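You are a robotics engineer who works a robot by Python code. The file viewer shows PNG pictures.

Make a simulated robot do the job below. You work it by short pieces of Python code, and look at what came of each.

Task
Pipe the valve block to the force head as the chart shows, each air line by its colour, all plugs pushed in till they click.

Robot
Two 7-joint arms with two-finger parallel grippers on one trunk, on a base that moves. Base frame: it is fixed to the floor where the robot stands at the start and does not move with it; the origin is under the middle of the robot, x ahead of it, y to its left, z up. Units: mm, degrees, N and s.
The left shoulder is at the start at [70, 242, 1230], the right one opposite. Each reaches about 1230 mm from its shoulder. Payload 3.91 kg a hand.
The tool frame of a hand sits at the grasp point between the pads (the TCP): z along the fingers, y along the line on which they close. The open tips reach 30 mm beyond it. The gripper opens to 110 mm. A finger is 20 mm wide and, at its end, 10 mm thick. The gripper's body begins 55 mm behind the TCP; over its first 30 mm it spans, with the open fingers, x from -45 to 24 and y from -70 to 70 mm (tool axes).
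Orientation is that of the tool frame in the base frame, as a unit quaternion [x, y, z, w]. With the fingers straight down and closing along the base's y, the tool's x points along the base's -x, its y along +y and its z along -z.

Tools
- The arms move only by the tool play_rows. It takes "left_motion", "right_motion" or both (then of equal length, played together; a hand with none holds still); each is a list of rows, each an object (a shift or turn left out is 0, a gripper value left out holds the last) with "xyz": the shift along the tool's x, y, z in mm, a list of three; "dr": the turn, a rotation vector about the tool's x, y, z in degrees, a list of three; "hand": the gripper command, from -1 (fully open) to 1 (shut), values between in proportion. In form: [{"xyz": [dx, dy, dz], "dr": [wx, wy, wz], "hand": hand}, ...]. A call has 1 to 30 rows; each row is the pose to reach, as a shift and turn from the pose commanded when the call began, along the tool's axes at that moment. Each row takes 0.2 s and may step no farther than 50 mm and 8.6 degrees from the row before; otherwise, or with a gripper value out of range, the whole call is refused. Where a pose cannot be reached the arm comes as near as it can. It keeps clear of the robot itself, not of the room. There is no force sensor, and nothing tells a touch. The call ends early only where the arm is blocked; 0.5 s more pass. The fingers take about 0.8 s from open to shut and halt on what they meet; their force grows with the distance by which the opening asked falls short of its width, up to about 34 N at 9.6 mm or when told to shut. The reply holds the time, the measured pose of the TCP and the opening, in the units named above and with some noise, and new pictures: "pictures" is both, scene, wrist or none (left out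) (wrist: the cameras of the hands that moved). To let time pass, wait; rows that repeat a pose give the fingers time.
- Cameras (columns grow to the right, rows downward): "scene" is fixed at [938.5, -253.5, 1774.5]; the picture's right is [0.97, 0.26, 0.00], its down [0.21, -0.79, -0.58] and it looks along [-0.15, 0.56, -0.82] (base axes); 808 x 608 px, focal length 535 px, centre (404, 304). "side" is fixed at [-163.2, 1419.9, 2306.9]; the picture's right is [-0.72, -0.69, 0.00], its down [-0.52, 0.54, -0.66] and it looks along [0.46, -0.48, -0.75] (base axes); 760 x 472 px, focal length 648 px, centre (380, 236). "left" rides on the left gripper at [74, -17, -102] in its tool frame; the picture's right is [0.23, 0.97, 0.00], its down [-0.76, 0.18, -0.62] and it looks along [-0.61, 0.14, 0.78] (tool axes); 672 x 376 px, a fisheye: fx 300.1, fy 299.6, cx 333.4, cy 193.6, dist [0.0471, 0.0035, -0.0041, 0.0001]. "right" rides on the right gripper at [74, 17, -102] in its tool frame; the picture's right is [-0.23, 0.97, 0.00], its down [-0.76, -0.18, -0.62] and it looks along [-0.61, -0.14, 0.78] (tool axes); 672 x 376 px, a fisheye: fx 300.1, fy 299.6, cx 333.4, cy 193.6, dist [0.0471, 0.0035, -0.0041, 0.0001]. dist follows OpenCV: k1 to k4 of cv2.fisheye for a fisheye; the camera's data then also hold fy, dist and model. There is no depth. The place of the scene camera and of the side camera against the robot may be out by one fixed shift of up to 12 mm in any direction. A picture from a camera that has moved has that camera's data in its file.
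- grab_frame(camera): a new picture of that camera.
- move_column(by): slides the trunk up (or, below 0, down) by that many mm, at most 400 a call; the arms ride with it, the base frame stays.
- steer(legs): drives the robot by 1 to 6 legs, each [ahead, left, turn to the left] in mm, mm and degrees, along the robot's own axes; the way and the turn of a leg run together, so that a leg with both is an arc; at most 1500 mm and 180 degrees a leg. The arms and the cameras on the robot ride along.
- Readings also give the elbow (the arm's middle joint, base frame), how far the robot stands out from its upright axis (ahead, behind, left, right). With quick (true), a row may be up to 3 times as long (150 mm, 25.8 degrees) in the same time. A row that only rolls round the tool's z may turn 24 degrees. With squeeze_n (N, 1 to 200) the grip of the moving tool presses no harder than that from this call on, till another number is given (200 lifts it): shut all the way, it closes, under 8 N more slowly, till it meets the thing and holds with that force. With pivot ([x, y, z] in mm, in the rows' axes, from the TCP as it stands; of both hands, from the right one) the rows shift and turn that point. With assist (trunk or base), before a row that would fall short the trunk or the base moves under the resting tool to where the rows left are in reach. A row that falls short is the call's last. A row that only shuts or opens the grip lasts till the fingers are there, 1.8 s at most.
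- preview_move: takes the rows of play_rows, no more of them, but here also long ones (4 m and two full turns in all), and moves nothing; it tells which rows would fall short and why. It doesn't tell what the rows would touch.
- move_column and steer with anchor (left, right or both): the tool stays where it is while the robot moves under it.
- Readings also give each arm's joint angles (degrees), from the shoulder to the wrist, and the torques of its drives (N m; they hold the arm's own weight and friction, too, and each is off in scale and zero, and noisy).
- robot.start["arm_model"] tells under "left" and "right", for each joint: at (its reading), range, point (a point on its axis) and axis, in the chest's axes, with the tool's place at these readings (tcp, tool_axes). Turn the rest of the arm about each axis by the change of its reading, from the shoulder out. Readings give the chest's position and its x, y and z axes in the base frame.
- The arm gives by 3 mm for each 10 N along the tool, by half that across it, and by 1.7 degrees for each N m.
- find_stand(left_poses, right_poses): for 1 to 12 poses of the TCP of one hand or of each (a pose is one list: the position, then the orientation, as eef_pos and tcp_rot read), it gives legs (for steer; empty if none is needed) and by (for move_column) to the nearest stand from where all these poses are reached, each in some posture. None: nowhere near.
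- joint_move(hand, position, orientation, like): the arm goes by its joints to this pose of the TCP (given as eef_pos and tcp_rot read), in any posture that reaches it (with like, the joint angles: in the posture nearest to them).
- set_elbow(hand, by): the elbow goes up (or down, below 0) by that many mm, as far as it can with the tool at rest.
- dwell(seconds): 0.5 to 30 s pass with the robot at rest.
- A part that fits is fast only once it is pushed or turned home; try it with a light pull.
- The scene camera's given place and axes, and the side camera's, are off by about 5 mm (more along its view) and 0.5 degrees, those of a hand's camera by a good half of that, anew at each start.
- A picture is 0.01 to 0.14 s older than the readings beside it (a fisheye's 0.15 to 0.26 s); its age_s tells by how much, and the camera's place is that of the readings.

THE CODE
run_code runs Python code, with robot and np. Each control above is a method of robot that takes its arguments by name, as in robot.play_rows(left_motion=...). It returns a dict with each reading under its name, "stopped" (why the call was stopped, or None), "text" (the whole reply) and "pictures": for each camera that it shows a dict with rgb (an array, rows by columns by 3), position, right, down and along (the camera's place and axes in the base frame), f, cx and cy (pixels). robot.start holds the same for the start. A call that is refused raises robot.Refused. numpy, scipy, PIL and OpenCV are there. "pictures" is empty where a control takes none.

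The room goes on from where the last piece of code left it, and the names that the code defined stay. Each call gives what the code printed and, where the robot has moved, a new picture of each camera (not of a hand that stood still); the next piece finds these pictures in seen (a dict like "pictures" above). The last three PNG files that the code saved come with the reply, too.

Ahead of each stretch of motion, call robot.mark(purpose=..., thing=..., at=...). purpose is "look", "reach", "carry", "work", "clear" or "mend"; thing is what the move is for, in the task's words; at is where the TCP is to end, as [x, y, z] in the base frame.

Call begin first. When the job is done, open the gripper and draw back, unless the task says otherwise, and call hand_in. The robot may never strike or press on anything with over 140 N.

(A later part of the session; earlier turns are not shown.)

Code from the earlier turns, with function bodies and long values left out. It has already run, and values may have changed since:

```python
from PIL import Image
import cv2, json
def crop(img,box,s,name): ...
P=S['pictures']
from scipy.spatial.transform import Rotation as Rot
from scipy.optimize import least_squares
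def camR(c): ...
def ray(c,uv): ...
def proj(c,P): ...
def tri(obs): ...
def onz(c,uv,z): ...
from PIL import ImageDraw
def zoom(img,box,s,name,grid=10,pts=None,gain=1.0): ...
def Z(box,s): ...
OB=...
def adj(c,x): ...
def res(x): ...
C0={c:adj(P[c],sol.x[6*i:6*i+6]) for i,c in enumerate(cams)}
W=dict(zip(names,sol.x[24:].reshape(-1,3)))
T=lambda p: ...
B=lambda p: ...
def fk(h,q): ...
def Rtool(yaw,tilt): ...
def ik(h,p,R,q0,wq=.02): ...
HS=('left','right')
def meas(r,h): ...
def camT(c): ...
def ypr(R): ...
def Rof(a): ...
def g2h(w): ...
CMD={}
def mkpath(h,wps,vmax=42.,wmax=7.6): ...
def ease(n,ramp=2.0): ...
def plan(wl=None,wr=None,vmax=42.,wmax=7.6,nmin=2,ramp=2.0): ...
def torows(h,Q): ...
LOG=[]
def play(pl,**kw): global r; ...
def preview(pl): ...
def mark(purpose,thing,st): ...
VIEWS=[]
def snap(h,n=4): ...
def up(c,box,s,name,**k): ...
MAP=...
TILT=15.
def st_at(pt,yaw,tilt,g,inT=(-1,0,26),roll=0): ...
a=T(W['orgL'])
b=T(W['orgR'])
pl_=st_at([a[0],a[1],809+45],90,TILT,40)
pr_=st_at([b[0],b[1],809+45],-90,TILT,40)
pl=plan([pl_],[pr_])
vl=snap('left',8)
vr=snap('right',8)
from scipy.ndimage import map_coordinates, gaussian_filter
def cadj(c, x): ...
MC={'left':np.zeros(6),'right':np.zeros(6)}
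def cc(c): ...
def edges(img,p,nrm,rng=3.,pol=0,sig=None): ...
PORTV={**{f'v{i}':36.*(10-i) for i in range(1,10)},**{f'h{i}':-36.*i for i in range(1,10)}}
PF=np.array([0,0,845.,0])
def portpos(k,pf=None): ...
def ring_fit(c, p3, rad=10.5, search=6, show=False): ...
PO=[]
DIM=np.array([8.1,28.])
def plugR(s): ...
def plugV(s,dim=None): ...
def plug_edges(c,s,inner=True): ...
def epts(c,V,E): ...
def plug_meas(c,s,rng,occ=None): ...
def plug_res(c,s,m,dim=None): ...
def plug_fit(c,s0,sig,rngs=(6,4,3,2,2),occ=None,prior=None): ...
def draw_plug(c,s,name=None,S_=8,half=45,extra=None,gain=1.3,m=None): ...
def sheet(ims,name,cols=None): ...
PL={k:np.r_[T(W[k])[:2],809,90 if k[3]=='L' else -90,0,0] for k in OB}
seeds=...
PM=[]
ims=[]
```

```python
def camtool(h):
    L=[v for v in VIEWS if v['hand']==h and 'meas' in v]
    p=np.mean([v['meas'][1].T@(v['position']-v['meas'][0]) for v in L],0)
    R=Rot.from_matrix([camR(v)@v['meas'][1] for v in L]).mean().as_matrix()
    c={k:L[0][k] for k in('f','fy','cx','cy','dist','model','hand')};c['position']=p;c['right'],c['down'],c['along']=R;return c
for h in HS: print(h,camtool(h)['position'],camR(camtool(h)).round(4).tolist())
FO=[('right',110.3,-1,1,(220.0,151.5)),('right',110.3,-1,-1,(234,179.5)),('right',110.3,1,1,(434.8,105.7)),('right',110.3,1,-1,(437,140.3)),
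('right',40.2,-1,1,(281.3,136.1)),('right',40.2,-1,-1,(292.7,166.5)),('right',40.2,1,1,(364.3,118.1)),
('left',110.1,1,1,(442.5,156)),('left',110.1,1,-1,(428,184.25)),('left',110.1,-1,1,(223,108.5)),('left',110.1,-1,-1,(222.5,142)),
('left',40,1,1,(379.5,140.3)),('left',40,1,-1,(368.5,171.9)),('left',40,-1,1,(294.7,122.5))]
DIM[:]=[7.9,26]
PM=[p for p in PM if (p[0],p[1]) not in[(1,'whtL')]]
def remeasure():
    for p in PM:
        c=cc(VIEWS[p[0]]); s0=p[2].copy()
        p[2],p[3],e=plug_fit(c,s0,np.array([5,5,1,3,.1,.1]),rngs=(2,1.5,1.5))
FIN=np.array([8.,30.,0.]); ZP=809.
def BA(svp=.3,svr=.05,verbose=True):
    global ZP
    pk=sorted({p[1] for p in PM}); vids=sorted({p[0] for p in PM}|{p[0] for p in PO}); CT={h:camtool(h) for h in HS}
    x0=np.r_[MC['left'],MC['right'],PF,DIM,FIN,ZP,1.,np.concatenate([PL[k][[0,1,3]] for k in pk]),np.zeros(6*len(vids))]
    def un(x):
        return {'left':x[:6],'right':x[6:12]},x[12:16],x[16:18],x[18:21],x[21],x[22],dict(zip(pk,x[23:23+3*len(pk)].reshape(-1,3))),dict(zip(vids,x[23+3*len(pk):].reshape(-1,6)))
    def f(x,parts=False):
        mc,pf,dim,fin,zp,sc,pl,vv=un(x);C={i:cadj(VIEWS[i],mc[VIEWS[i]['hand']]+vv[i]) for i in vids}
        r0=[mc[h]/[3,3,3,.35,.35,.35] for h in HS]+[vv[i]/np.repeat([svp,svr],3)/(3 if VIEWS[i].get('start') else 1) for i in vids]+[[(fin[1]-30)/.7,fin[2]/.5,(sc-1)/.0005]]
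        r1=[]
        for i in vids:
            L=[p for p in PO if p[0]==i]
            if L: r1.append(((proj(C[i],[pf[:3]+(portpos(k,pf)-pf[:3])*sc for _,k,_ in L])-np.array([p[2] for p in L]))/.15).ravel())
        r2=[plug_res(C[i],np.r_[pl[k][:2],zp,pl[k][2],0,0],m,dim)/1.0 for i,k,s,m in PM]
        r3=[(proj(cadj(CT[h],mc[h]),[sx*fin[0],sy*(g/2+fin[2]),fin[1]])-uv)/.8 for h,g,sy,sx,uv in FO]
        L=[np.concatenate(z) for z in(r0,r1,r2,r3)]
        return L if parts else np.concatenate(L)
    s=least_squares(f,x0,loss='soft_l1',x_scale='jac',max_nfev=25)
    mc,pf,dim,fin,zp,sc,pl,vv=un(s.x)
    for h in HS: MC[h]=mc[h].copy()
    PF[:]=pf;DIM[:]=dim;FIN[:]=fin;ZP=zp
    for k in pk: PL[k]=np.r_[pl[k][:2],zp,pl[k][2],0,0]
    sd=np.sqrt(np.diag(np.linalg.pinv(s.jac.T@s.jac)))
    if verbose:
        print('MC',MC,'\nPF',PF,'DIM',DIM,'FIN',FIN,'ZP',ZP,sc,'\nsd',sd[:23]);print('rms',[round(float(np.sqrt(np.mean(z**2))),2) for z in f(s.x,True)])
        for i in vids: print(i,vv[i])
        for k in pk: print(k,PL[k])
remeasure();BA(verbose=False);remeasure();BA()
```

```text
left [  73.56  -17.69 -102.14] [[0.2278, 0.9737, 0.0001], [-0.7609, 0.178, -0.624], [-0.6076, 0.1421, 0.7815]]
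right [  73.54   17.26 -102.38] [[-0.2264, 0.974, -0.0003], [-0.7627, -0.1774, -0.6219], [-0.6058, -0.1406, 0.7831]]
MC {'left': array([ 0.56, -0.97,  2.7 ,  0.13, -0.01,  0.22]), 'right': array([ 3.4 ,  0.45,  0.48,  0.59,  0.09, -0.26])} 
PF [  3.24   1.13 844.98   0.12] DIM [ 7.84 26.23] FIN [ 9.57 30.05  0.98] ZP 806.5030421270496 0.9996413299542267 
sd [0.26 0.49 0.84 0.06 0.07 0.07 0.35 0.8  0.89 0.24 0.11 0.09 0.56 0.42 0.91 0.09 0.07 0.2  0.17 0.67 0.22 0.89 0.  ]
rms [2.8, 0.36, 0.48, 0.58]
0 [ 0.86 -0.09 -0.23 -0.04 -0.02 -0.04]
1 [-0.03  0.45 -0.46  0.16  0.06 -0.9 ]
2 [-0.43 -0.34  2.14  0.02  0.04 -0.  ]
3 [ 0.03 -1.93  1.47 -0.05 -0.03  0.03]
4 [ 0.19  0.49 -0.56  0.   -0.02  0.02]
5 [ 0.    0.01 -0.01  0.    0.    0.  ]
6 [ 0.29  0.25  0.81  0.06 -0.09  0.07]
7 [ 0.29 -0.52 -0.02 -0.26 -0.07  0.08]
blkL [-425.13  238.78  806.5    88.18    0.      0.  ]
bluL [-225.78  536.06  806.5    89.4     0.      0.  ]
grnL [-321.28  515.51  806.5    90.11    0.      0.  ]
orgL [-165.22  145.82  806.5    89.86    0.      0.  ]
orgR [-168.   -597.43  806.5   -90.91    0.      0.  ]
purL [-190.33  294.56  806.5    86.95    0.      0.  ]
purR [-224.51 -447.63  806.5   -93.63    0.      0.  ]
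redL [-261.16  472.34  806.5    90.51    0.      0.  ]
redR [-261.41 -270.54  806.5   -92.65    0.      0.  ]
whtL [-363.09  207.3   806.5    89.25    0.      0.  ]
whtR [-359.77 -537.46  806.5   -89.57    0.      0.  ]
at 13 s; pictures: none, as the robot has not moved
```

```python
BA(svp=.9,svr=.2)
def ortho(c,cu,cv,half=60,s=6,z=803,fing=None,gain=1.2):
    n=int(2*half*s); a=(np.arange(n)+.5)/s-half
    vv,uu=np.meshgrid(cv-a,cu-a); q=proj(c,np.c_[uu.ravel(),vv.ravel(),np.full(uu.size,z)]).astype(np.float32)
    im=cv2.remap(c['rgb'],q[:,0].reshape(n,n),q[:,1].reshape(n,n),cv2.INTER_CUBIC)
    im=Image.fromarray(np.clip(im*gain,0,255).astype(np.uint8));d=ImageDraw.Draw(im)
    xy=lambda p:((cv-p[1]+half)*s,(cu-p[0]+half)*s)
    st=10 if half<100 else 50
    for u in range(int((cu-half)//st+1)*st,int(cu+half),st): y=xy((u,0))[1];d.line([0,y,8,y],fill='red');d.text((10,y-5),str(u),fill='magenta')
    for v in range(int((cv-half)//st+1)*st,int(cv+half),st): x=xy((0,v))[0];d.line([x,0,x,8],fill='red');d.text((x,10),str(v),fill='magenta')
    if fing is not None:
        R=Rof(fing[3:6]);g=fing[6]/2+1
        for sg in(-1,1): d.polygon([xy(fing[:3]+R@[x,sg*y,30]) for x,y in((10,g),(10,g+10),(-10,g+10),(-10,g))],outline='cyan')
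    return im
def graspst(s,g,side=0,dz=0): return st_at(s[:3]+plugR(s)@[-1.5,side,dz],s[3],TILT,g,inT=(0,0,26))
sheet([ortho(cc(VIEWS[4]),*PL['orgL'][:2],fing=graspst(PL['orgL'],24)),ortho(cc(VIEWS[5]),*PL['orgR'][:2],fing=graspst(PL['orgR'],24))],'a.png')
sc0=camT(C0['scene'])
ortho(sc0,-250,0,half=680,s=1.3).crop((0,500,1768,1250)).save('b.png')
```

```text
MC {'left': array([ 0.39, -0.93,  2.82,  0.14, -0.06,  0.3 ]), 'right': array([ 3.4 ,  1.08,  0.34,  0.39,  0.07, -0.15])} 
PF [  3.47   1.26 844.76   0.2 ] DIM [ 7.86 26.28] FIN [ 9.56 29.94  0.97] ZP 806.0606926551429 0.9998214926686708 
sd [0.46 0.59 0.96 0.14 0.16 0.14 0.53 0.97 1.02 0.33 0.18 0.15 0.97 0.81 1.2  0.16 0.07 0.2  0.16 0.68 0.25 1.12 0.  ]
rms [1.02, 0.29, 0.44, 0.49]
0 [ 1.18 -0.   -1.45 -0.09 -0.04 -0.07]
1 [ 0.05  0.52 -2.96  0.37  0.16 -0.95]
2 [-0.49 -1.05  1.77  0.1   0.   -0.03]
3 [ 0.05 -0.71  2.15 -0.14 -0.05  0.04]
4 [ 0.25  0.2  -0.72 -0.02 -0.05  0.02]
5 [-0.   -0.01  0.01 -0.   -0.01 -0.01]
6 [ 0.22  0.21  1.13  0.06 -0.07  0.06]
7 [ 0.57 -0.24  0.22 -0.11 -0.04  0.02]
blkL [-425.54  238.2   806.06   88.32    0.      0.  ]
bluL [-226.42  536.47  806.06   89.49    0.      0.  ]
grnL [-322.08  515.67  806.06   90.17    0.      0.  ]
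orgL [-165.22  145.7   806.06   89.95    0.      0.  ]
orgR [-168.06 -597.59  806.06  -90.81    0.      0.  ]
purL [-190.57  294.55  806.06   87.08    0.      0.  ]
purR [-223.31 -449.82  806.06  -93.58    0.      0.  ]
redL [-261.77  472.53  806.06   90.62    0.      0.  ]
redR [-260.93 -272.59  806.06  -91.67    0.      0.  ]
whtL [-363.43  206.86  806.06   89.37    0.      0.  ]
whtR [-361.14 -537.76  806.06  -89.1     0.      0.  ]
at 13 s; pictures: a.png, b.png
```

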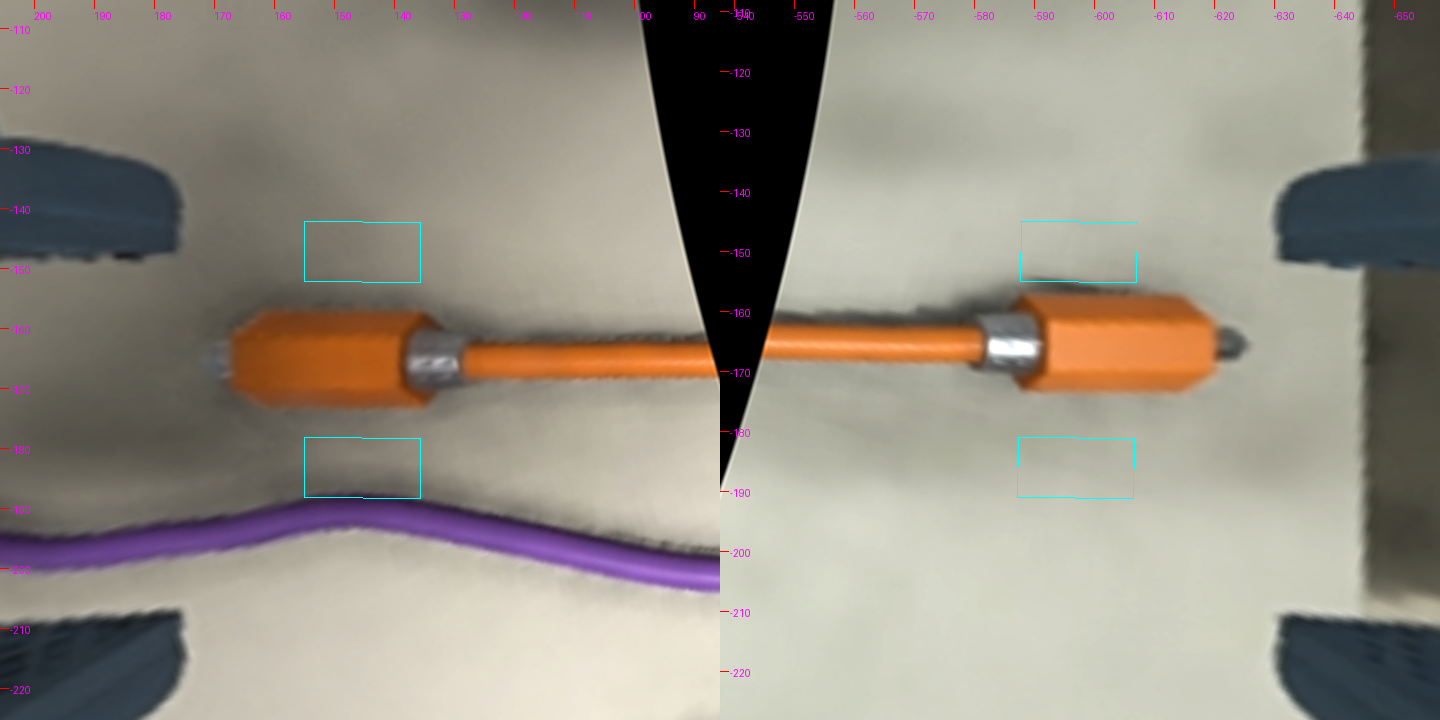

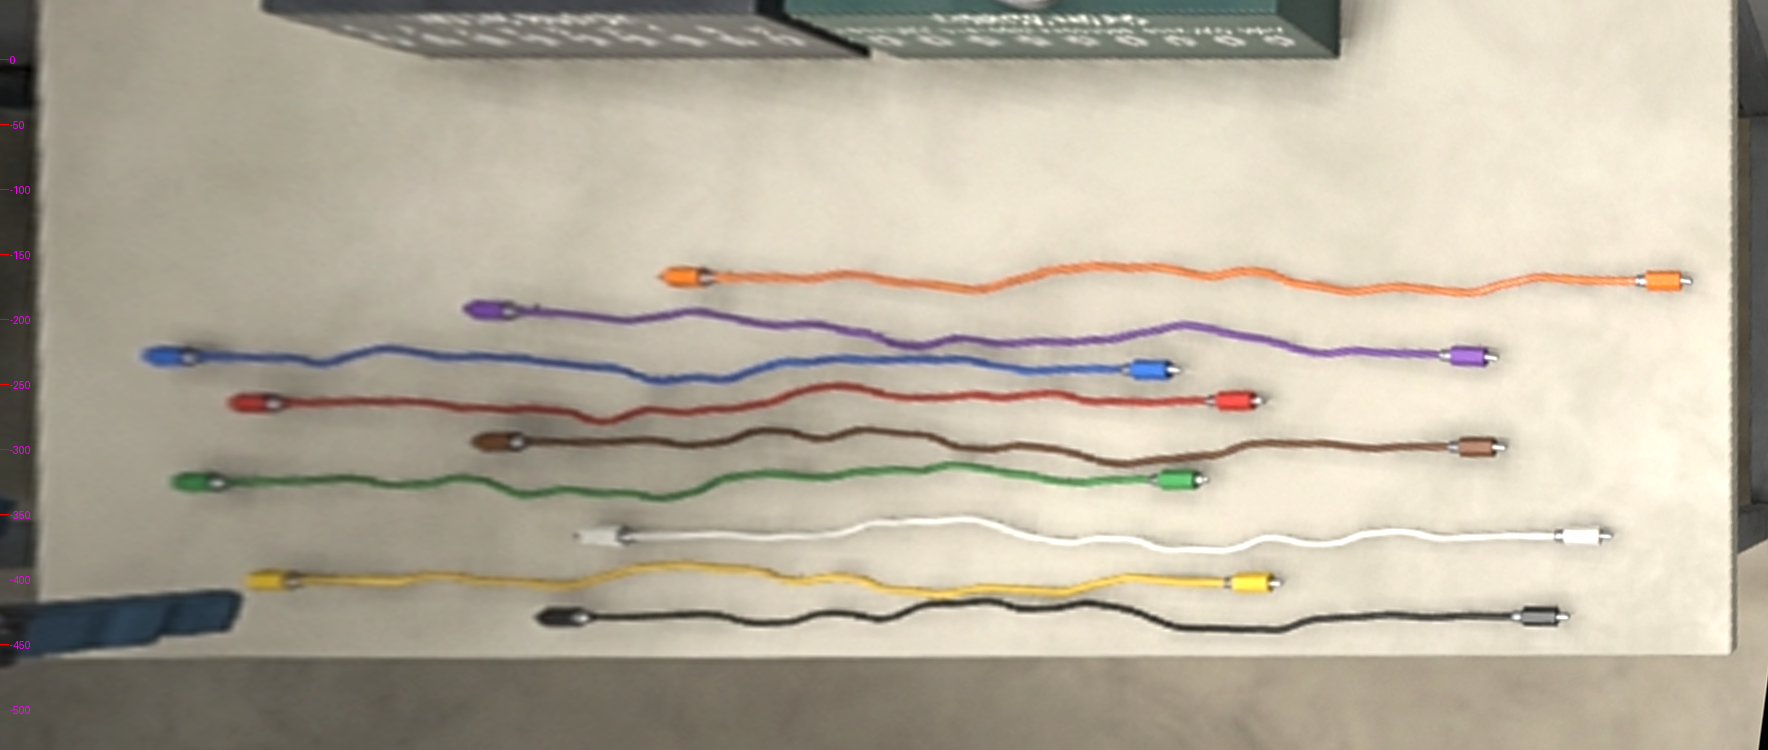

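```python
class _S: pass
def gn(f,x0,nprior=0,it=8,cs=1.5):
    x=np.array(x0,float)
    for k in range(it):
        e=f(x);J=np.array([(f(x+1e-3*d)-e)/1e-3 for d in np.eye(len(x))]).T
        w=np.ones(len(e)) if k==0 else 1/(1+(e/cs)**2); w[:nprior]=1; w=np.sqrt(w)
        dx=np.linalg.lstsq(J*w[:,None],-e*w,rcond=None)[0];x=x+dx
        if np.abs(dx).max()<2e-3: break
    s=_S();s.x=x;s.jac=J*w[:,None];s.fun=f(x);return s
def BA(svp=.6,svr=.12,verbose=True):
    global ZP
    pk=sorted({p[1] for p in PM}); vids=sorted({p[0] for p in PM}|{p[0] for p in PO}); CT={h:camtool(h) for h in HS}
    x0=np.r_[MC['left'],MC['right'],PF,DIM,FIN,ZP,1.,np.concatenate([PL[k][[0,1,3]] for k in pk]),np.zeros(6*len(vids))]
    def un(x):
        return {'left':x[:6],'right':x[6:12]},x[12:16],x[16:18],x[18:21],x[21],x[22],dict(zip(pk,x[23:23+3*len(pk)].reshape(-1,3))),dict(zip(vids,x[23+3*len(pk):].reshape(-1,6)))
    def f(x,parts=False):
        mc,pf,dim,fin,zp,sc,pl,vv=un(x);C={i:cadj(VIEWS[i],mc[VIEWS[i]['hand']]+vv[i]) for i in vids}
        r0=[mc[h]/[3,3,3,.35,.35,.35] for h in HS]+[vv[i]/np.repeat([svp,svr],3)/(2 if VIEWS[i].get('start') else 1) for i in vids]+[[(fin[1]-30)/.7,fin[2]/.5,(sc-1)/.0005]]
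        r1=[]
        for i in vids:
            L=[p for p in PO if p[0]==i]
            if L: r1.append(((proj(C[i],[pf[:3]+(portpos(k,pf)-pf[:3])*sc for _,k,_ in L])-np.array([p[2] for p in L]))/.15).ravel())
        r2=[plug_res(C[i],np.r_[pl[k][:2],zp,pl[k][2],0,0],m,dim)/1.0 for i,k,s,m in PM]
        r3=[(proj(cadj(CT[h],mc[h]),[sx*fin[0],sy*(g/2+fin[2]),fin[1]])-uv)/.8 for h,g,sy,sx,uv in FO]
        L=[np.concatenate(z) for z in(r0,r1,r2,r3)]
        return L if parts else np.concatenate(L)
    s=gn(f,x0,nprior=15+6*len(vids),cs=1.)
    mc,pf,dim,fin,zp,sc,pl,vv=un(s.x)
    for h in HS: MC[h]=mc[h].copy()
    PF[:]=pf;DIM[:]=dim;FIN[:]=fin;ZP=zp
    for k in pk: PL[k]=np.r_[pl[k][:2],zp,pl[k][2],0,0]
    sd=np.sqrt(np.diag(np.linalg.pinv(s.jac.T@s.jac)))
    if verbose:
        print('MC',MC,'\nPF',PF,'DIM',DIM,'FIN',FIN,'ZP',ZP,sc,'\nsd',sd[:23]);print('rms',[round(float(np.sqrt(np.mean(z**2))),2) for z in f(s.x,True)])
        for i in vids: print(i,vv[i])
        for k in pk: print(k,PL[k])
remeasure();BA()
ims=[]
for vid,k in((4,'orgL'),(5,'orgR')):
    c=cc(VIEWS[vid]); s,m,e=plug_fit(c,PL[k],np.array([5,5,.2,3,.1,.1]),rngs=(5,3,2,1.5));print(k,s,e);ims.append(draw_plug(c,s,m=m))
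sheet(ims,'a.png')
```

```text
MC {'left': array([ 0.52, -1.03,  2.72,  0.15, -0.03,  0.32]), 'right': array([ 3.23,  0.7 ,  0.76,  0.54,  0.06, -0.43])} 
PF [  3.07   1.17 845.51   0.22] DIM [ 7.83 26.17] FIN [ 9.51 30.02  0.9 ] ZP 806.8039029058294 0.9996071624460374 
sd [0.3  0.5  0.7  0.09 0.09 0.09 0.35 0.63 0.77 0.15 0.11 0.09 0.55 0.49 0.86 0.09 0.07 0.19 0.15 0.66 0.19 0.82 0.  ]
rms [1.03, 0.35, 0.53, 0.68]
0 [ 0.83 -0.27 -0.82 -0.12 -0.01 -0.05]
1 [ 0.21  0.76 -0.94  0.18  0.12 -0.47]
2 [-0.53 -0.73  1.27  0.09  0.   -0.02]
3 [-0.1  -0.93  1.13 -0.11 -0.08  0.28]
4 [ 0.48  0.63 -0.99 -0.01 -0.07  0.06]
5 [ 0.    0.04 -0.03  0.    0.01  0.01]
6 [ 0.16  0.2   0.47  0.07 -0.07  0.05]
7 [ 0.12 -0.57 -0.11 -0.18 -0.09  0.28]
blkL [-425.22  237.62  806.8    88.47    0.      0.  ]
bluL [-226.76  535.68  806.8    89.36    0.      0.  ]
grnL [-322.23  514.89  806.8    90.14    0.      0.  ]
orgL [-165.52  145.53  806.8    90.      0.      0.  ]
orgR [-167.93 -597.89  806.8   -88.97    0.      0.  ]
purL [-191.01  294.21  806.8    87.21    0.      0.  ]
purR [-223.7  -448.9   806.8   -93.55    0.      0.  ]
redL [-262.06  471.87  806.8    90.54    0.      0.  ]
redR [-260.74 -273.65  806.8   -88.53    0.      0.  ]
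whtL [-363.28  206.35  806.8    89.46    0.      0.  ]
whtR [-358.6  -537.24  806.8   -89.76    0.      0.  ]
orgL [-164.85  145.19  806.78   90.08   -0.01   -0.  ] 0.22323604533475605
orgR [-164.9  -599.43  806.77  -90.41   -0.02    0.  ] 0.18571731058096463
at 13 s; pictures: a.png
```

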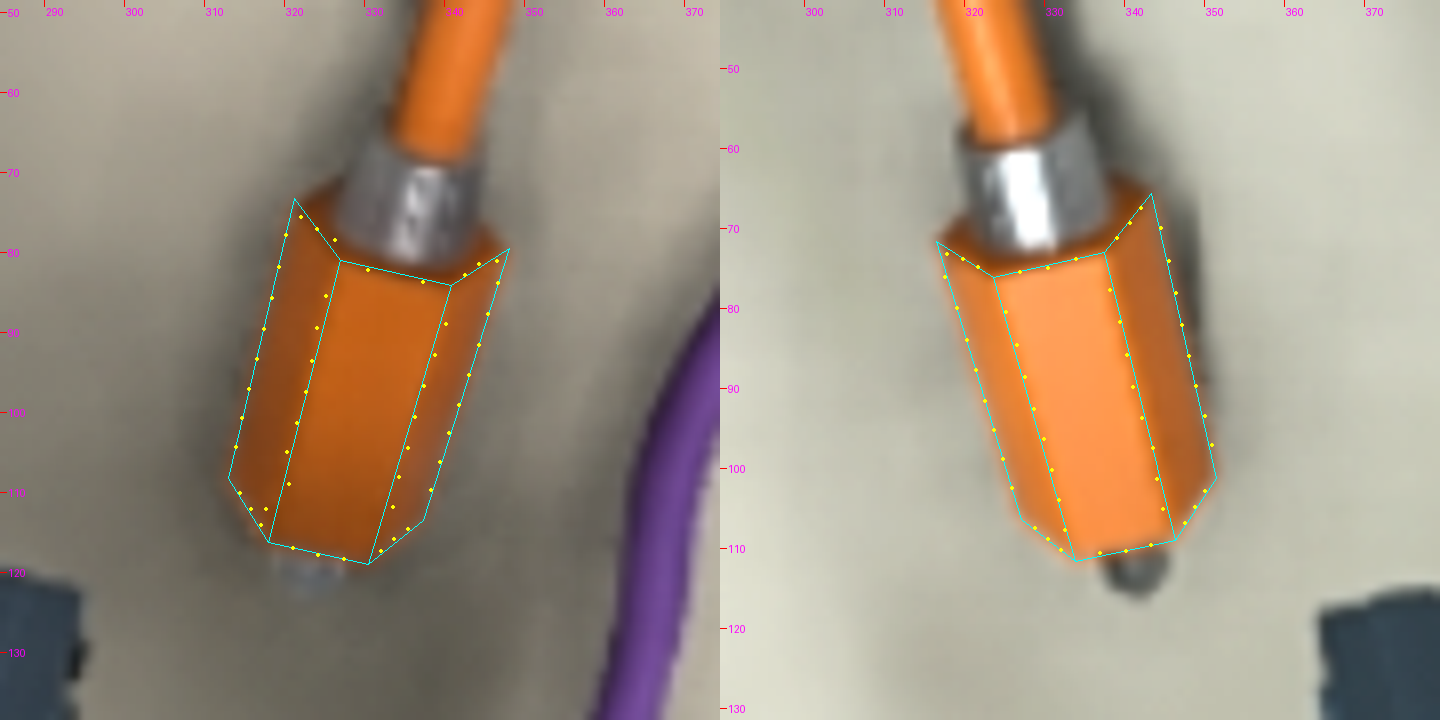

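```python
SEED={(a,b):uv for a,b,uv in seeds}; SEED[(5,'whtR')]=(50,103)
def remeasure():
    ims=[]
    for p in PM:
        c=cc(VIEWS[p[0]]); s0=np.r_[onz(c,SEED[(p[0],p[1])],ZP),90 if p[1][3]=='L' else -90,0,0]
        p[2],p[3],e=plug_fit(c,s0,np.array([5,5,.5,3,.1,.1]),rngs=(4,3,2,1.5) if p[0]>=2 else (2,2,1.5)); ims.append(draw_plug(c,p[2],S_=5,half=30,m=p[3]))
    sheet(ims,'a.png',7)
remeasure();BA()
```

```text
MC {'left': array([ 0.67, -1.16,  2.89,  0.17,  0.03,  0.21]), 'right': array([ 3.6 ,  1.76,  0.7 ,  0.11,  0.14, -0.11])} 
PF [  2.48   0.7  845.02   0.07] DIM [ 7.85 26.06] FIN [ 9.57 29.98  0.9 ] ZP 806.5374882737573 0.9996652488211868 
sd [0.3  0.5  0.69 0.09 0.09 0.09 0.34 0.62 0.76 0.15 0.11 0.09 0.55 0.48 0.86 0.09 0.06 0.18 0.15 0.65 0.19 0.82 0.  ]
rms [0.67, 0.32, 0.39, 0.59]
0 [ 1.03 -0.16 -0.68 -0.06 -0.01 -0.06]
1 [ 0.1   0.28 -0.4   0.05 -0.   -0.03]
2 [-0.64 -0.68  1.32  0.04  0.02 -0.01]
3 [-0.03 -0.43  0.48 -0.08  0.07 -0.01]
4 [ 0.52  0.42 -1.    0.   -0.08  0.04]
5 [ 0.01  0.07 -0.06  0.02 -0.01 -0.01]
6 [ 0.21  0.07  0.37  0.02 -0.08  0.06]
7 [ 0.24  0.06 -0.09  0.03 -0.1  -0.03]
blkL [-425.76  238.49  806.54   87.67    0.      0.  ]
bluL [-226.11  535.99  806.54   89.3     0.      0.  ]
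grnL [-321.69  515.43  806.54   90.04    0.      0.  ]
orgL [-165.62  145.49  806.54   89.94    0.      0.  ]
orgR [-165.03 -599.18  806.54  -90.26    0.      0.  ]
purL [-190.94  294.    806.54   87.39    0.      0.  ]
purR [-225.34 -451.01  806.54  -93.86    0.      0.  ]
redL [-261.55  472.21  806.54   90.39    0.      0.  ]
redR [-259.21 -272.74  806.54  -90.22    0.      0.  ]
whtL [-363.6   206.92  806.54   89.05    0.      0.  ]
whtR [-360.93 -537.69  806.54  -88.68    0.      0.  ]
at 13 s; pictures: none, as the robot has not moved
```

```python
ZP=806.8
def toolpose(v):
    ct=camtool(v['hand']); R=camR(v).T@camR(ct); return v['position']-R@ct['position'],R
def toolst(v):
    p,R=toolpose(v); return np.r_[p,ypr(R)]
def offs(v):
    m=np.r_[v['meas'][0],ypr(v['meas'][1])]; t=toolst(v); return t-v['cmd'][:6], m-v['cmd'][:6]
G={}
for h,v,k in(('left',vl,'orgL'),('right',vr,'orgR')):
    s,m,e=plug_fit(cc(v),np.r_[PL[k][:2],ZP,PL[k][3:]],np.array([5,5,.05,3,.1,.1]),rngs=(5,3,2,1.5))
    o1,o2=offs(v); print(h,s,o1,o2); o=o1.copy(); o[2:]=(o1[2:]+o2[2:])/2
    g=graspst(s,23,dz=.3); g[:6]-=o; G[h]=g; print(g)
mid=lambda h,dz:G[h]+[0,0,dz,0,0,0,0]
pl=plan([mid('left',18),G['left']],[mid('right',18),G['right']],vmax=14,nmin=4)
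mark('reach','orange air line',G['right'])
play(pl)
vl=snap('left');vr=snap('right')
for v in(vl,vr): print(toolst(v))
sheet([zoom(v['rgb'],(260,70,400,210),6,None,gain=1.3) for v in(vl,vr)],'a.png')
```

```text
left [-164.91  145.09  806.8    89.95   -0.01   -0.  ] [-1.17 -0.27  1.12  0.26  0.17 -0.29] [-0.63 -0.8   1.54  0.35  0.11 -0.31]
[-163.74  137.13  830.88   89.65   14.86    0.3    23.  ]
right [-165.   -598.89  806.8   -90.2    -0.02    0.  ] [-1.3  -1.93  0.8   0.06 -0.25 -0.11] [-1.97 -1.24  0.24 -0.03 -0.28 -0.1 ]
[-163.67 -588.73  831.69  -90.22   15.26    0.1    23.  ]
left t 14.8 n 6 meas [-163.73  136.32  833.7    89.79   14.92    0.06   23.2 ] err [ 0.02 -0.8   2.82  0.15  0.06 -0.25] q [  38.   29.  -56.   99.   37. -110.  140.]
right t 14.8 n 6 meas [-165.71 -590.58  831.7   -90.22   15.1     0.19   23.9 ] err [-2.03 -1.85  0.01 -0.01 -0.16  0.08] q [  61.   66.  -88.   93. -118.   74.  -56.]
[-164.09  135.24  833.52   89.7    14.91    0.11]
[-166.68 -589.45  832.89  -90.11   15.23    0.08]
at 15 s; pictures: scene, right, left, side, a.png
```

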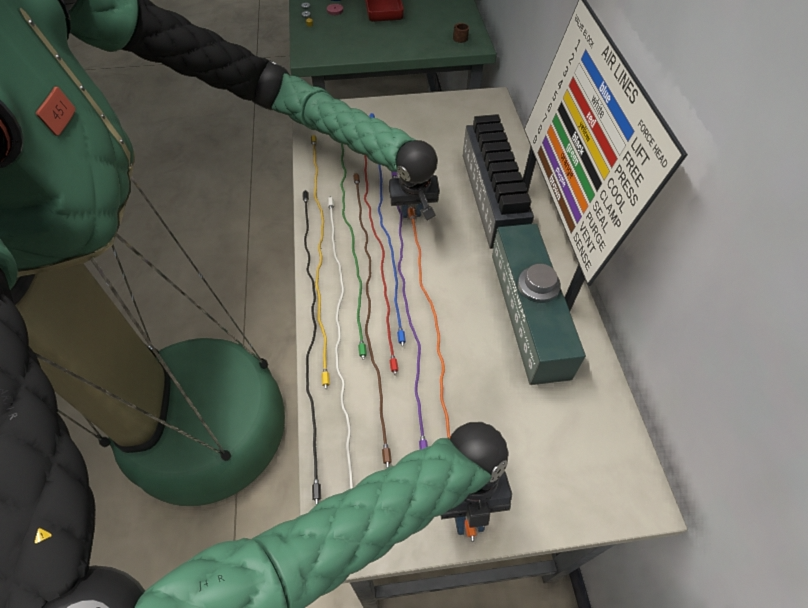

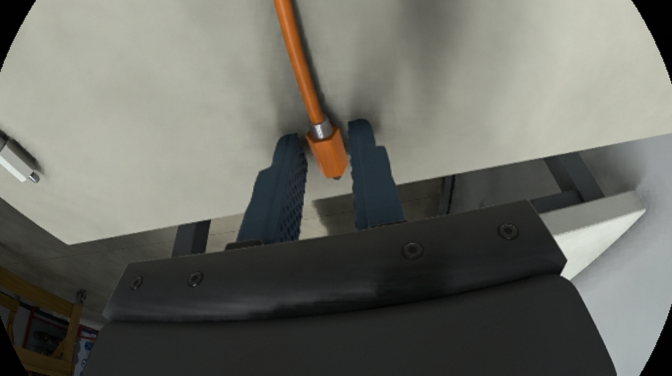

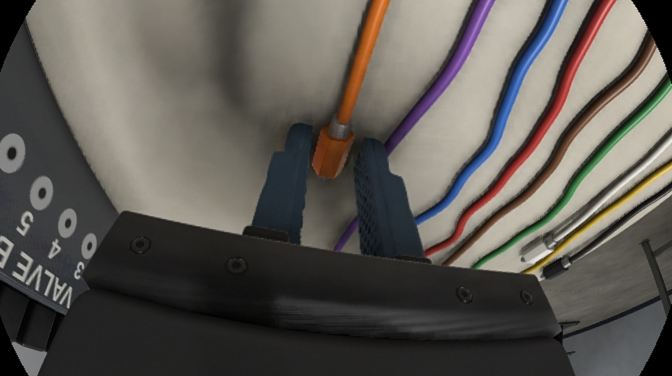

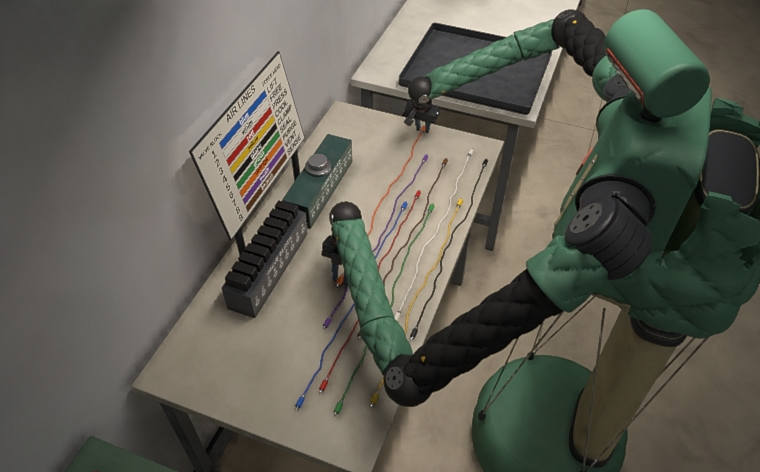

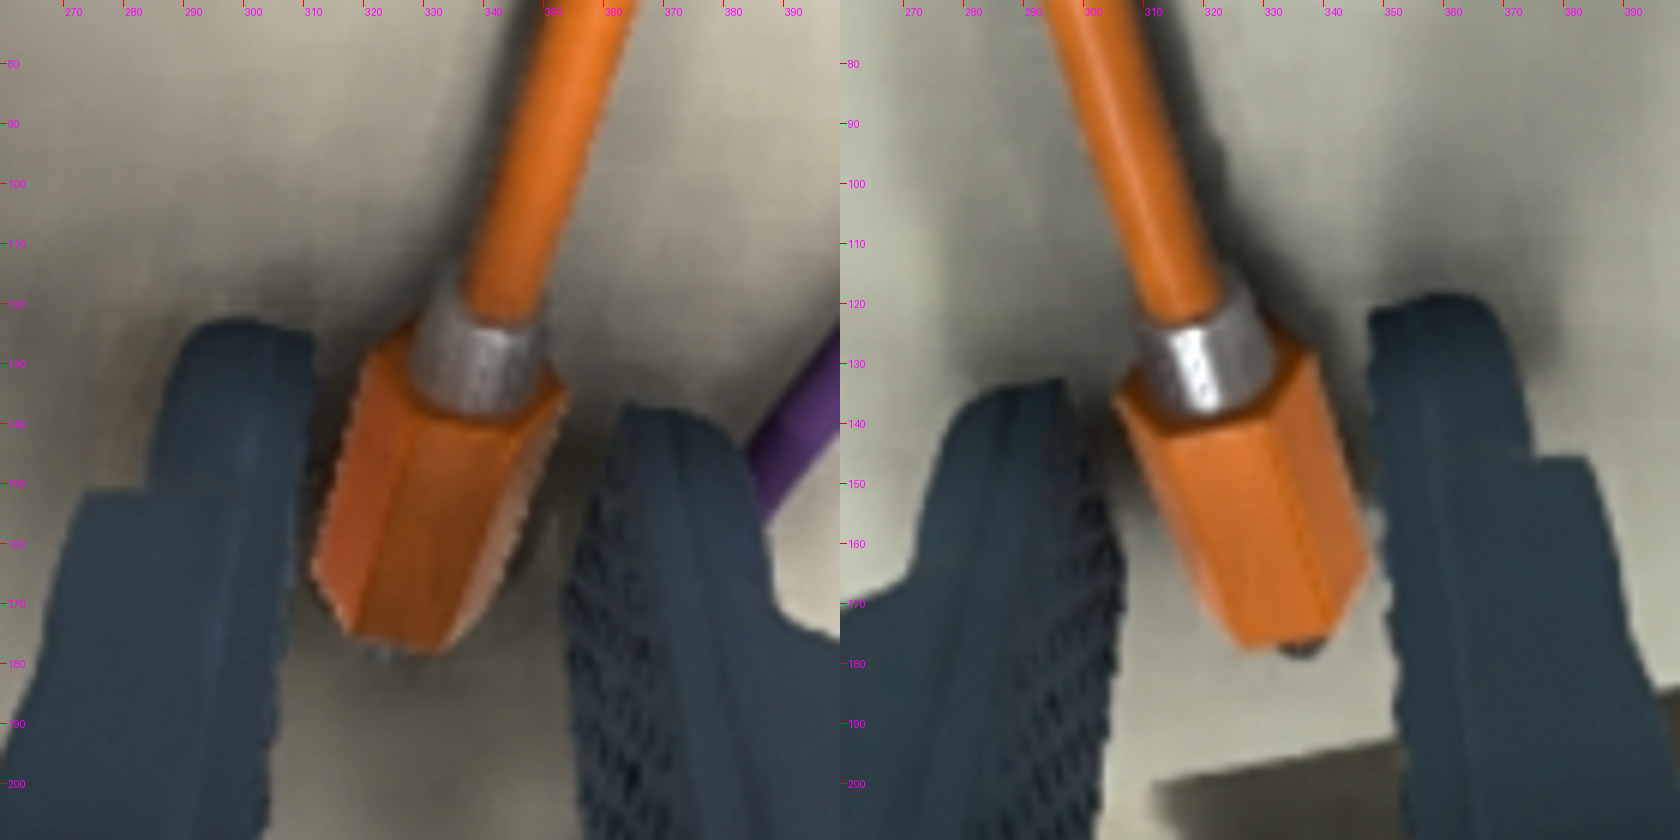

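```python
def in_tool(v,s):
    p,R=toolpose(v); return R.T@(s[:3]-p), R.T@plugR(s)[:,0]
ims=[]
for v,k in((vl,'orgL'),(vr,'orgR')):
    c=cc(v)
    for sz in(.05,5):
        s,m,e=plug_fit(c,np.r_[PL[k][:2],ZP,PL[k][3:]],np.array([5,5,sz,3,.1,.1]),rngs=(5,3,2,1.5));print(k,s,e,*in_tool(v,s))
    ims.append(draw_plug(c,s,m=m))
sheet(ims,'a.png')
print(LOG[-2]['left_joint torques'],LOG[-1]['left_joint torques'],LOG[-2]['right_joint torques'],LOG[-1]['right_joint torques'],LOG[-2]['chest position'],LOG[-1]['chest position'],sep='\n')
```

```text
orgL [-163.37  141.87  806.8    89.47    0.01    0.  ] 0.2348509960018303 [ 0.46 -0.73 27.52] [-0.97 -0.    0.26]
orgL [-163.17  139.72  808.94   89.72   -0.01    0.01] 0.13819385467174897 [ 1.99 -0.94 24.91] [-0.97 -0.    0.26]
orgR [-166.77 -600.86  806.8   -86.23    0.01   -0.  ] 0.438215719322796 [-4.17 -0.11 28.17] [-0.96  0.07  0.26]
orgR [-166.52 -597.42  808.59  -90.42   -0.01   -0.01] 0.30917871997169766 [-1.31  0.14 25.55] [-0.96 -0.01  0.26]
[53.86, 11.5, 9.57, 7.39, -0.34, 0.25, -0.33]
[54.54, 13.11, 9.57, 8.17, -0.42, 0.29, -0.33]
[30.96, 14.07, 17.12, 3.86, -0.4, 0.33, 0.41]
[30.49, 16.65, 16.07, 3.22, -0.5, 0.24, 0.28]
[121.5, 253.2, 1349.3]
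[121.6, 253.4, 1349.6]
at 15 s; pictures: a.png
```

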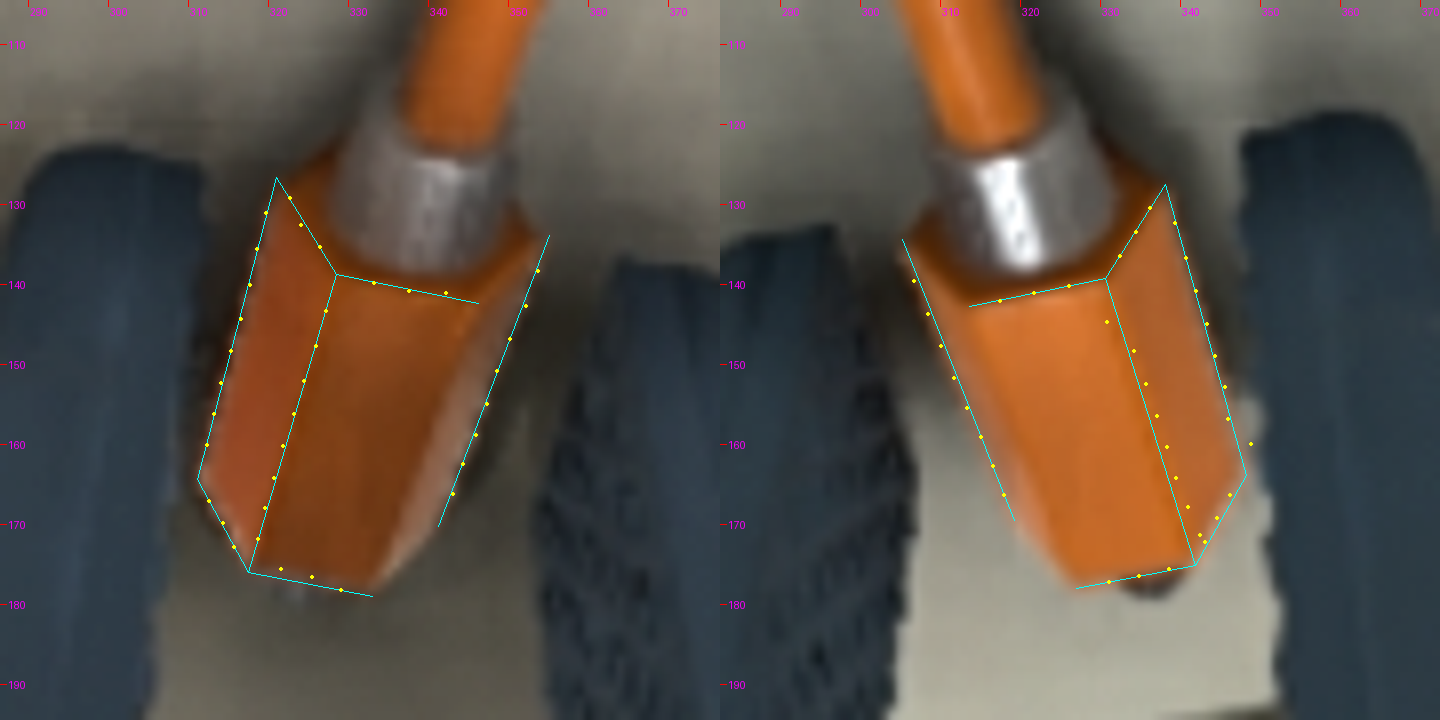

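```python
a=CMD['left']+[0.5,-2.5,-1.0,0,0,0,0]; b=CMD['right'].copy()
def W_(s,g): s=np.array(s,float);s[6]=g;return s
mark('reach','orange air line',a)
play({'left':np.array([a,W_(a,0),W_(a,0)]),'right':np.array([b,W_(b,0),W_(b,0)])})
vl=snap('left');vr=snap('right')
sheet([zoom(v['rgb'],(260,70,400,210),6,None,gain=1.3) for v in(vl,vr)],'a.png')
```

```text
left t 15.9 n 3 meas [-164.51  134.16  832.4    89.8    15.07    0.02   14.6 ] err [-1.27 -0.47  2.52  0.15  0.22 -0.28] q [  38.   28.  -56.   99.   37. -110.  141.]
right t 15.9 n 3 meas [-165.43 -590.7   831.6   -90.34   15.05   -0.12   14.4 ] err [-1.76 -1.97 -0.09 -0.13 -0.22 -0.22] q [  61.   66.  -88.   92. -117.   74.  -56.]
at 16 s; pictures: scene, right, left, side, a.png
```

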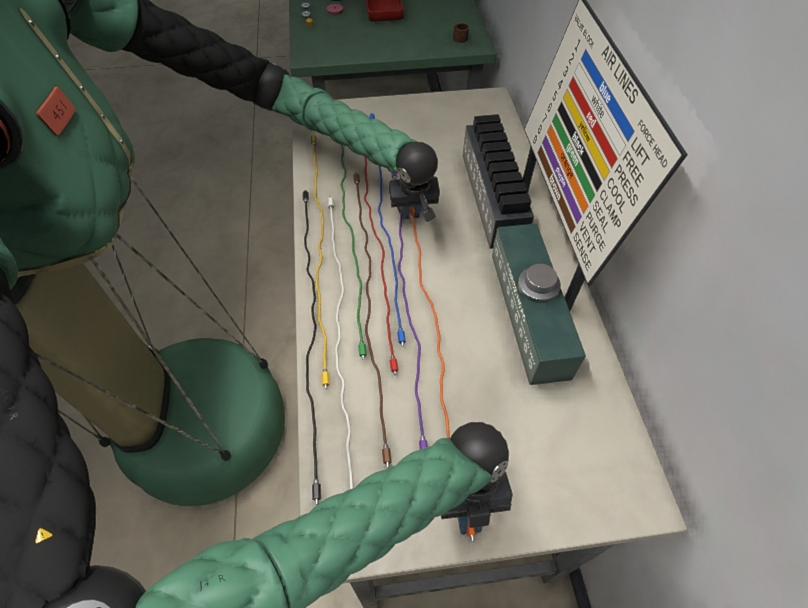

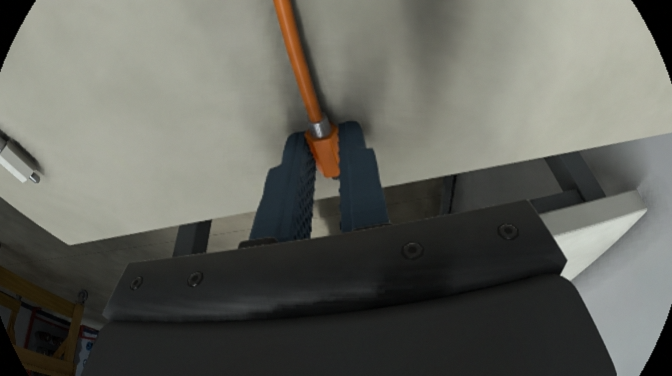

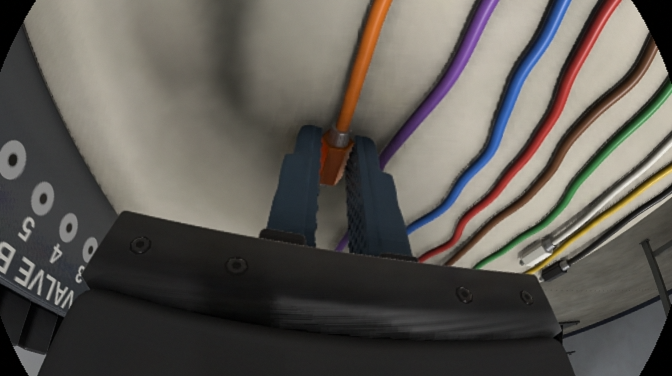

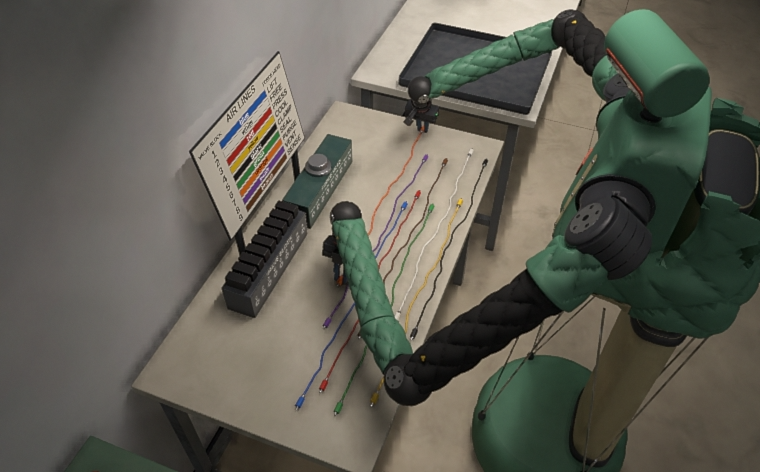

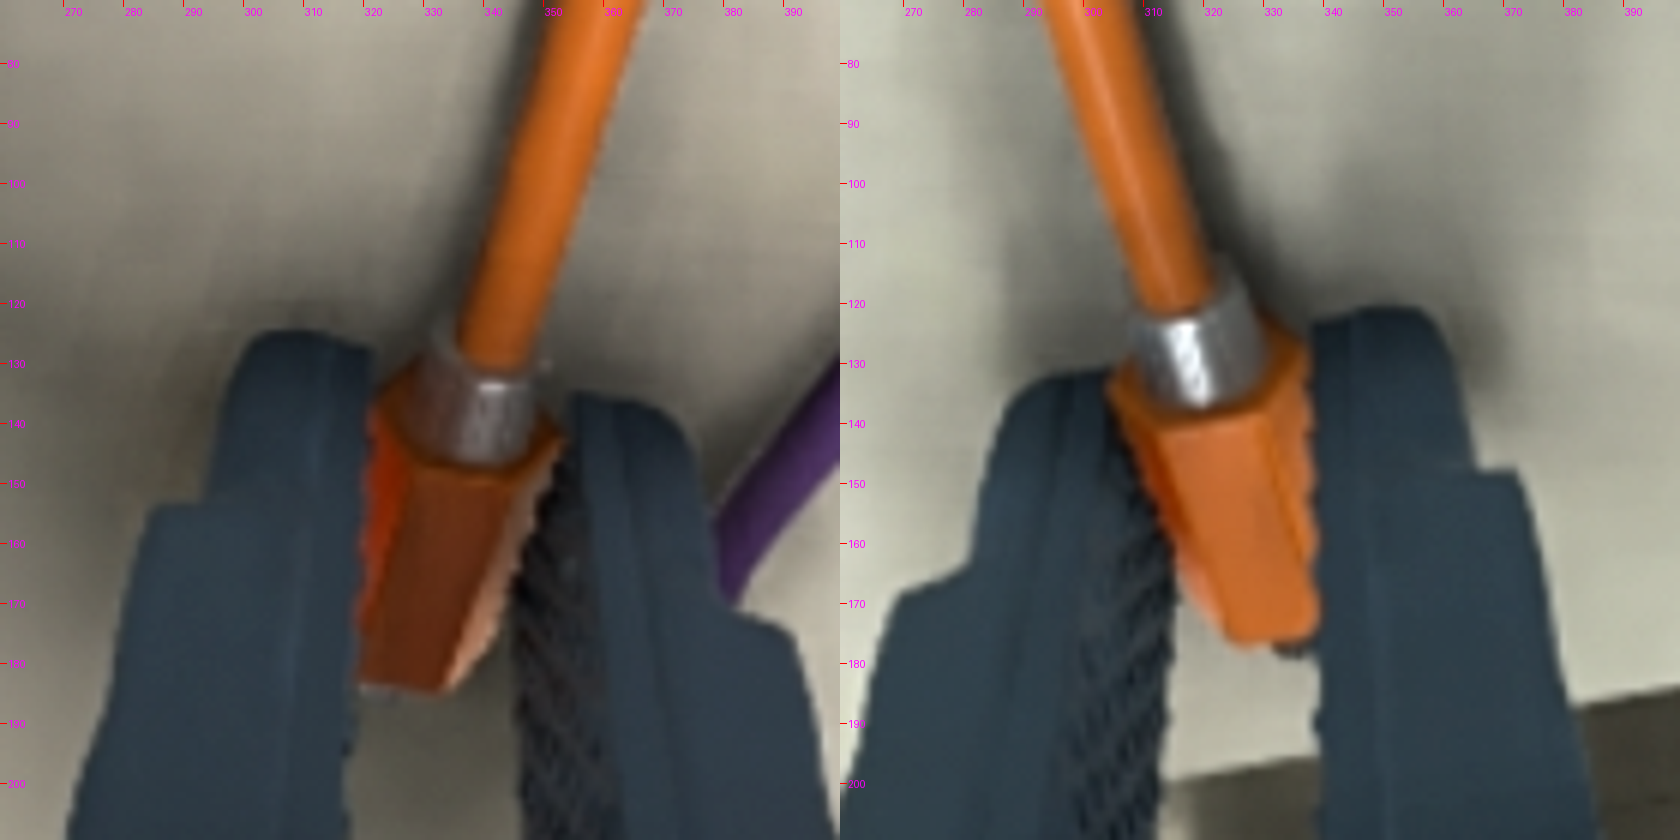

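```python
GRASP={'left':vl,'right':vr}
def ports_of(k): return {'left':f'v{MAP[k][1]}','right':f'h{MAP[k][2]}'}
def carry_plan(k,zc=872,gap=37):
    w={}
    for h in HS:
        p=portpos(ports_of(k)[h]); c=CMD[h]; o=offs(GRASP[h])[1]; sg=1 if h=='left' else -1
        end=st_at(p+[-gap-1.5,0,0],PF[3],TILT,0,inT=(0,0,26)); end[:3]-=o[:3]
        w1=c+[4,-sg*6,38,-sg*3,0,0,0]
        w2=end+[-55,0,zc-845,sg*14,0,0,0]; w2[1]+=np.clip((c[1]-end[1])*.1,-25,25)
        w[h]=[w1,w2,end]
    return w
w=carry_plan('org'); print(np.array(w['left']),np.array(w['right']),sep='\n')
pl=plan(w['left'],w['right'],vmax=36,wmax=7); preview(pl)
print(np.array([np.linalg.norm(a[:3]-b[:3]) for a,b in zip(pl['left'],pl['right'])]))
mark('carry','orange air line to port 7 and PURGE',w['right'][-1])
play(pl)
vl=snap('left');vr=snap('right')
sheet([zoom(v['rgb'],(230,90,430,260),4,None,gain=1.3) for v in(vl,vr)],'a.png')
```

```text
[[-159.24  128.63  867.88   86.65   14.86    0.3     0.  ]
 [ -96.6   111.7   894.61   14.07   15.      0.      0.  ]
 [ -41.6   109.16  867.61    0.07   15.      0.      0.  ]]
[[-159.67 -582.73  869.69  -87.22   15.26    0.1     0.  ]
 [ -95.78 -202.34  897.22  -13.93   15.      0.      0.  ]
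 [ -40.78 -177.34  870.22    0.07   15.      0.      0.  ]]
every row is in reach
[721.45 714.23 684.87 647.87 611.22 574.86 538.72 502.73 466.87 431.14 395.56 361.8  333.24 311.98 297.13 288.98 286.51]
left t 20.3 n 17 meas [-41.8  110.4  870.5    0.16  15.37   0.1   14.6 ] err [-0.2   1.24  2.89  0.09  0.37  0.1 ] q [ 55.  32. -71.  92.  47. -81.  56.]
right t 20.3 n 17 meas [ -42.67 -180.85  870.5    -0.19   14.87    0.01   14.4 ] err [-1.89 -3.51  0.28 -0.26 -0.13  0.01] q [  71.   39.  -95.   94. -120.   67. -118.]
at 20 s; pictures: scene, right, left, side, a.png
```

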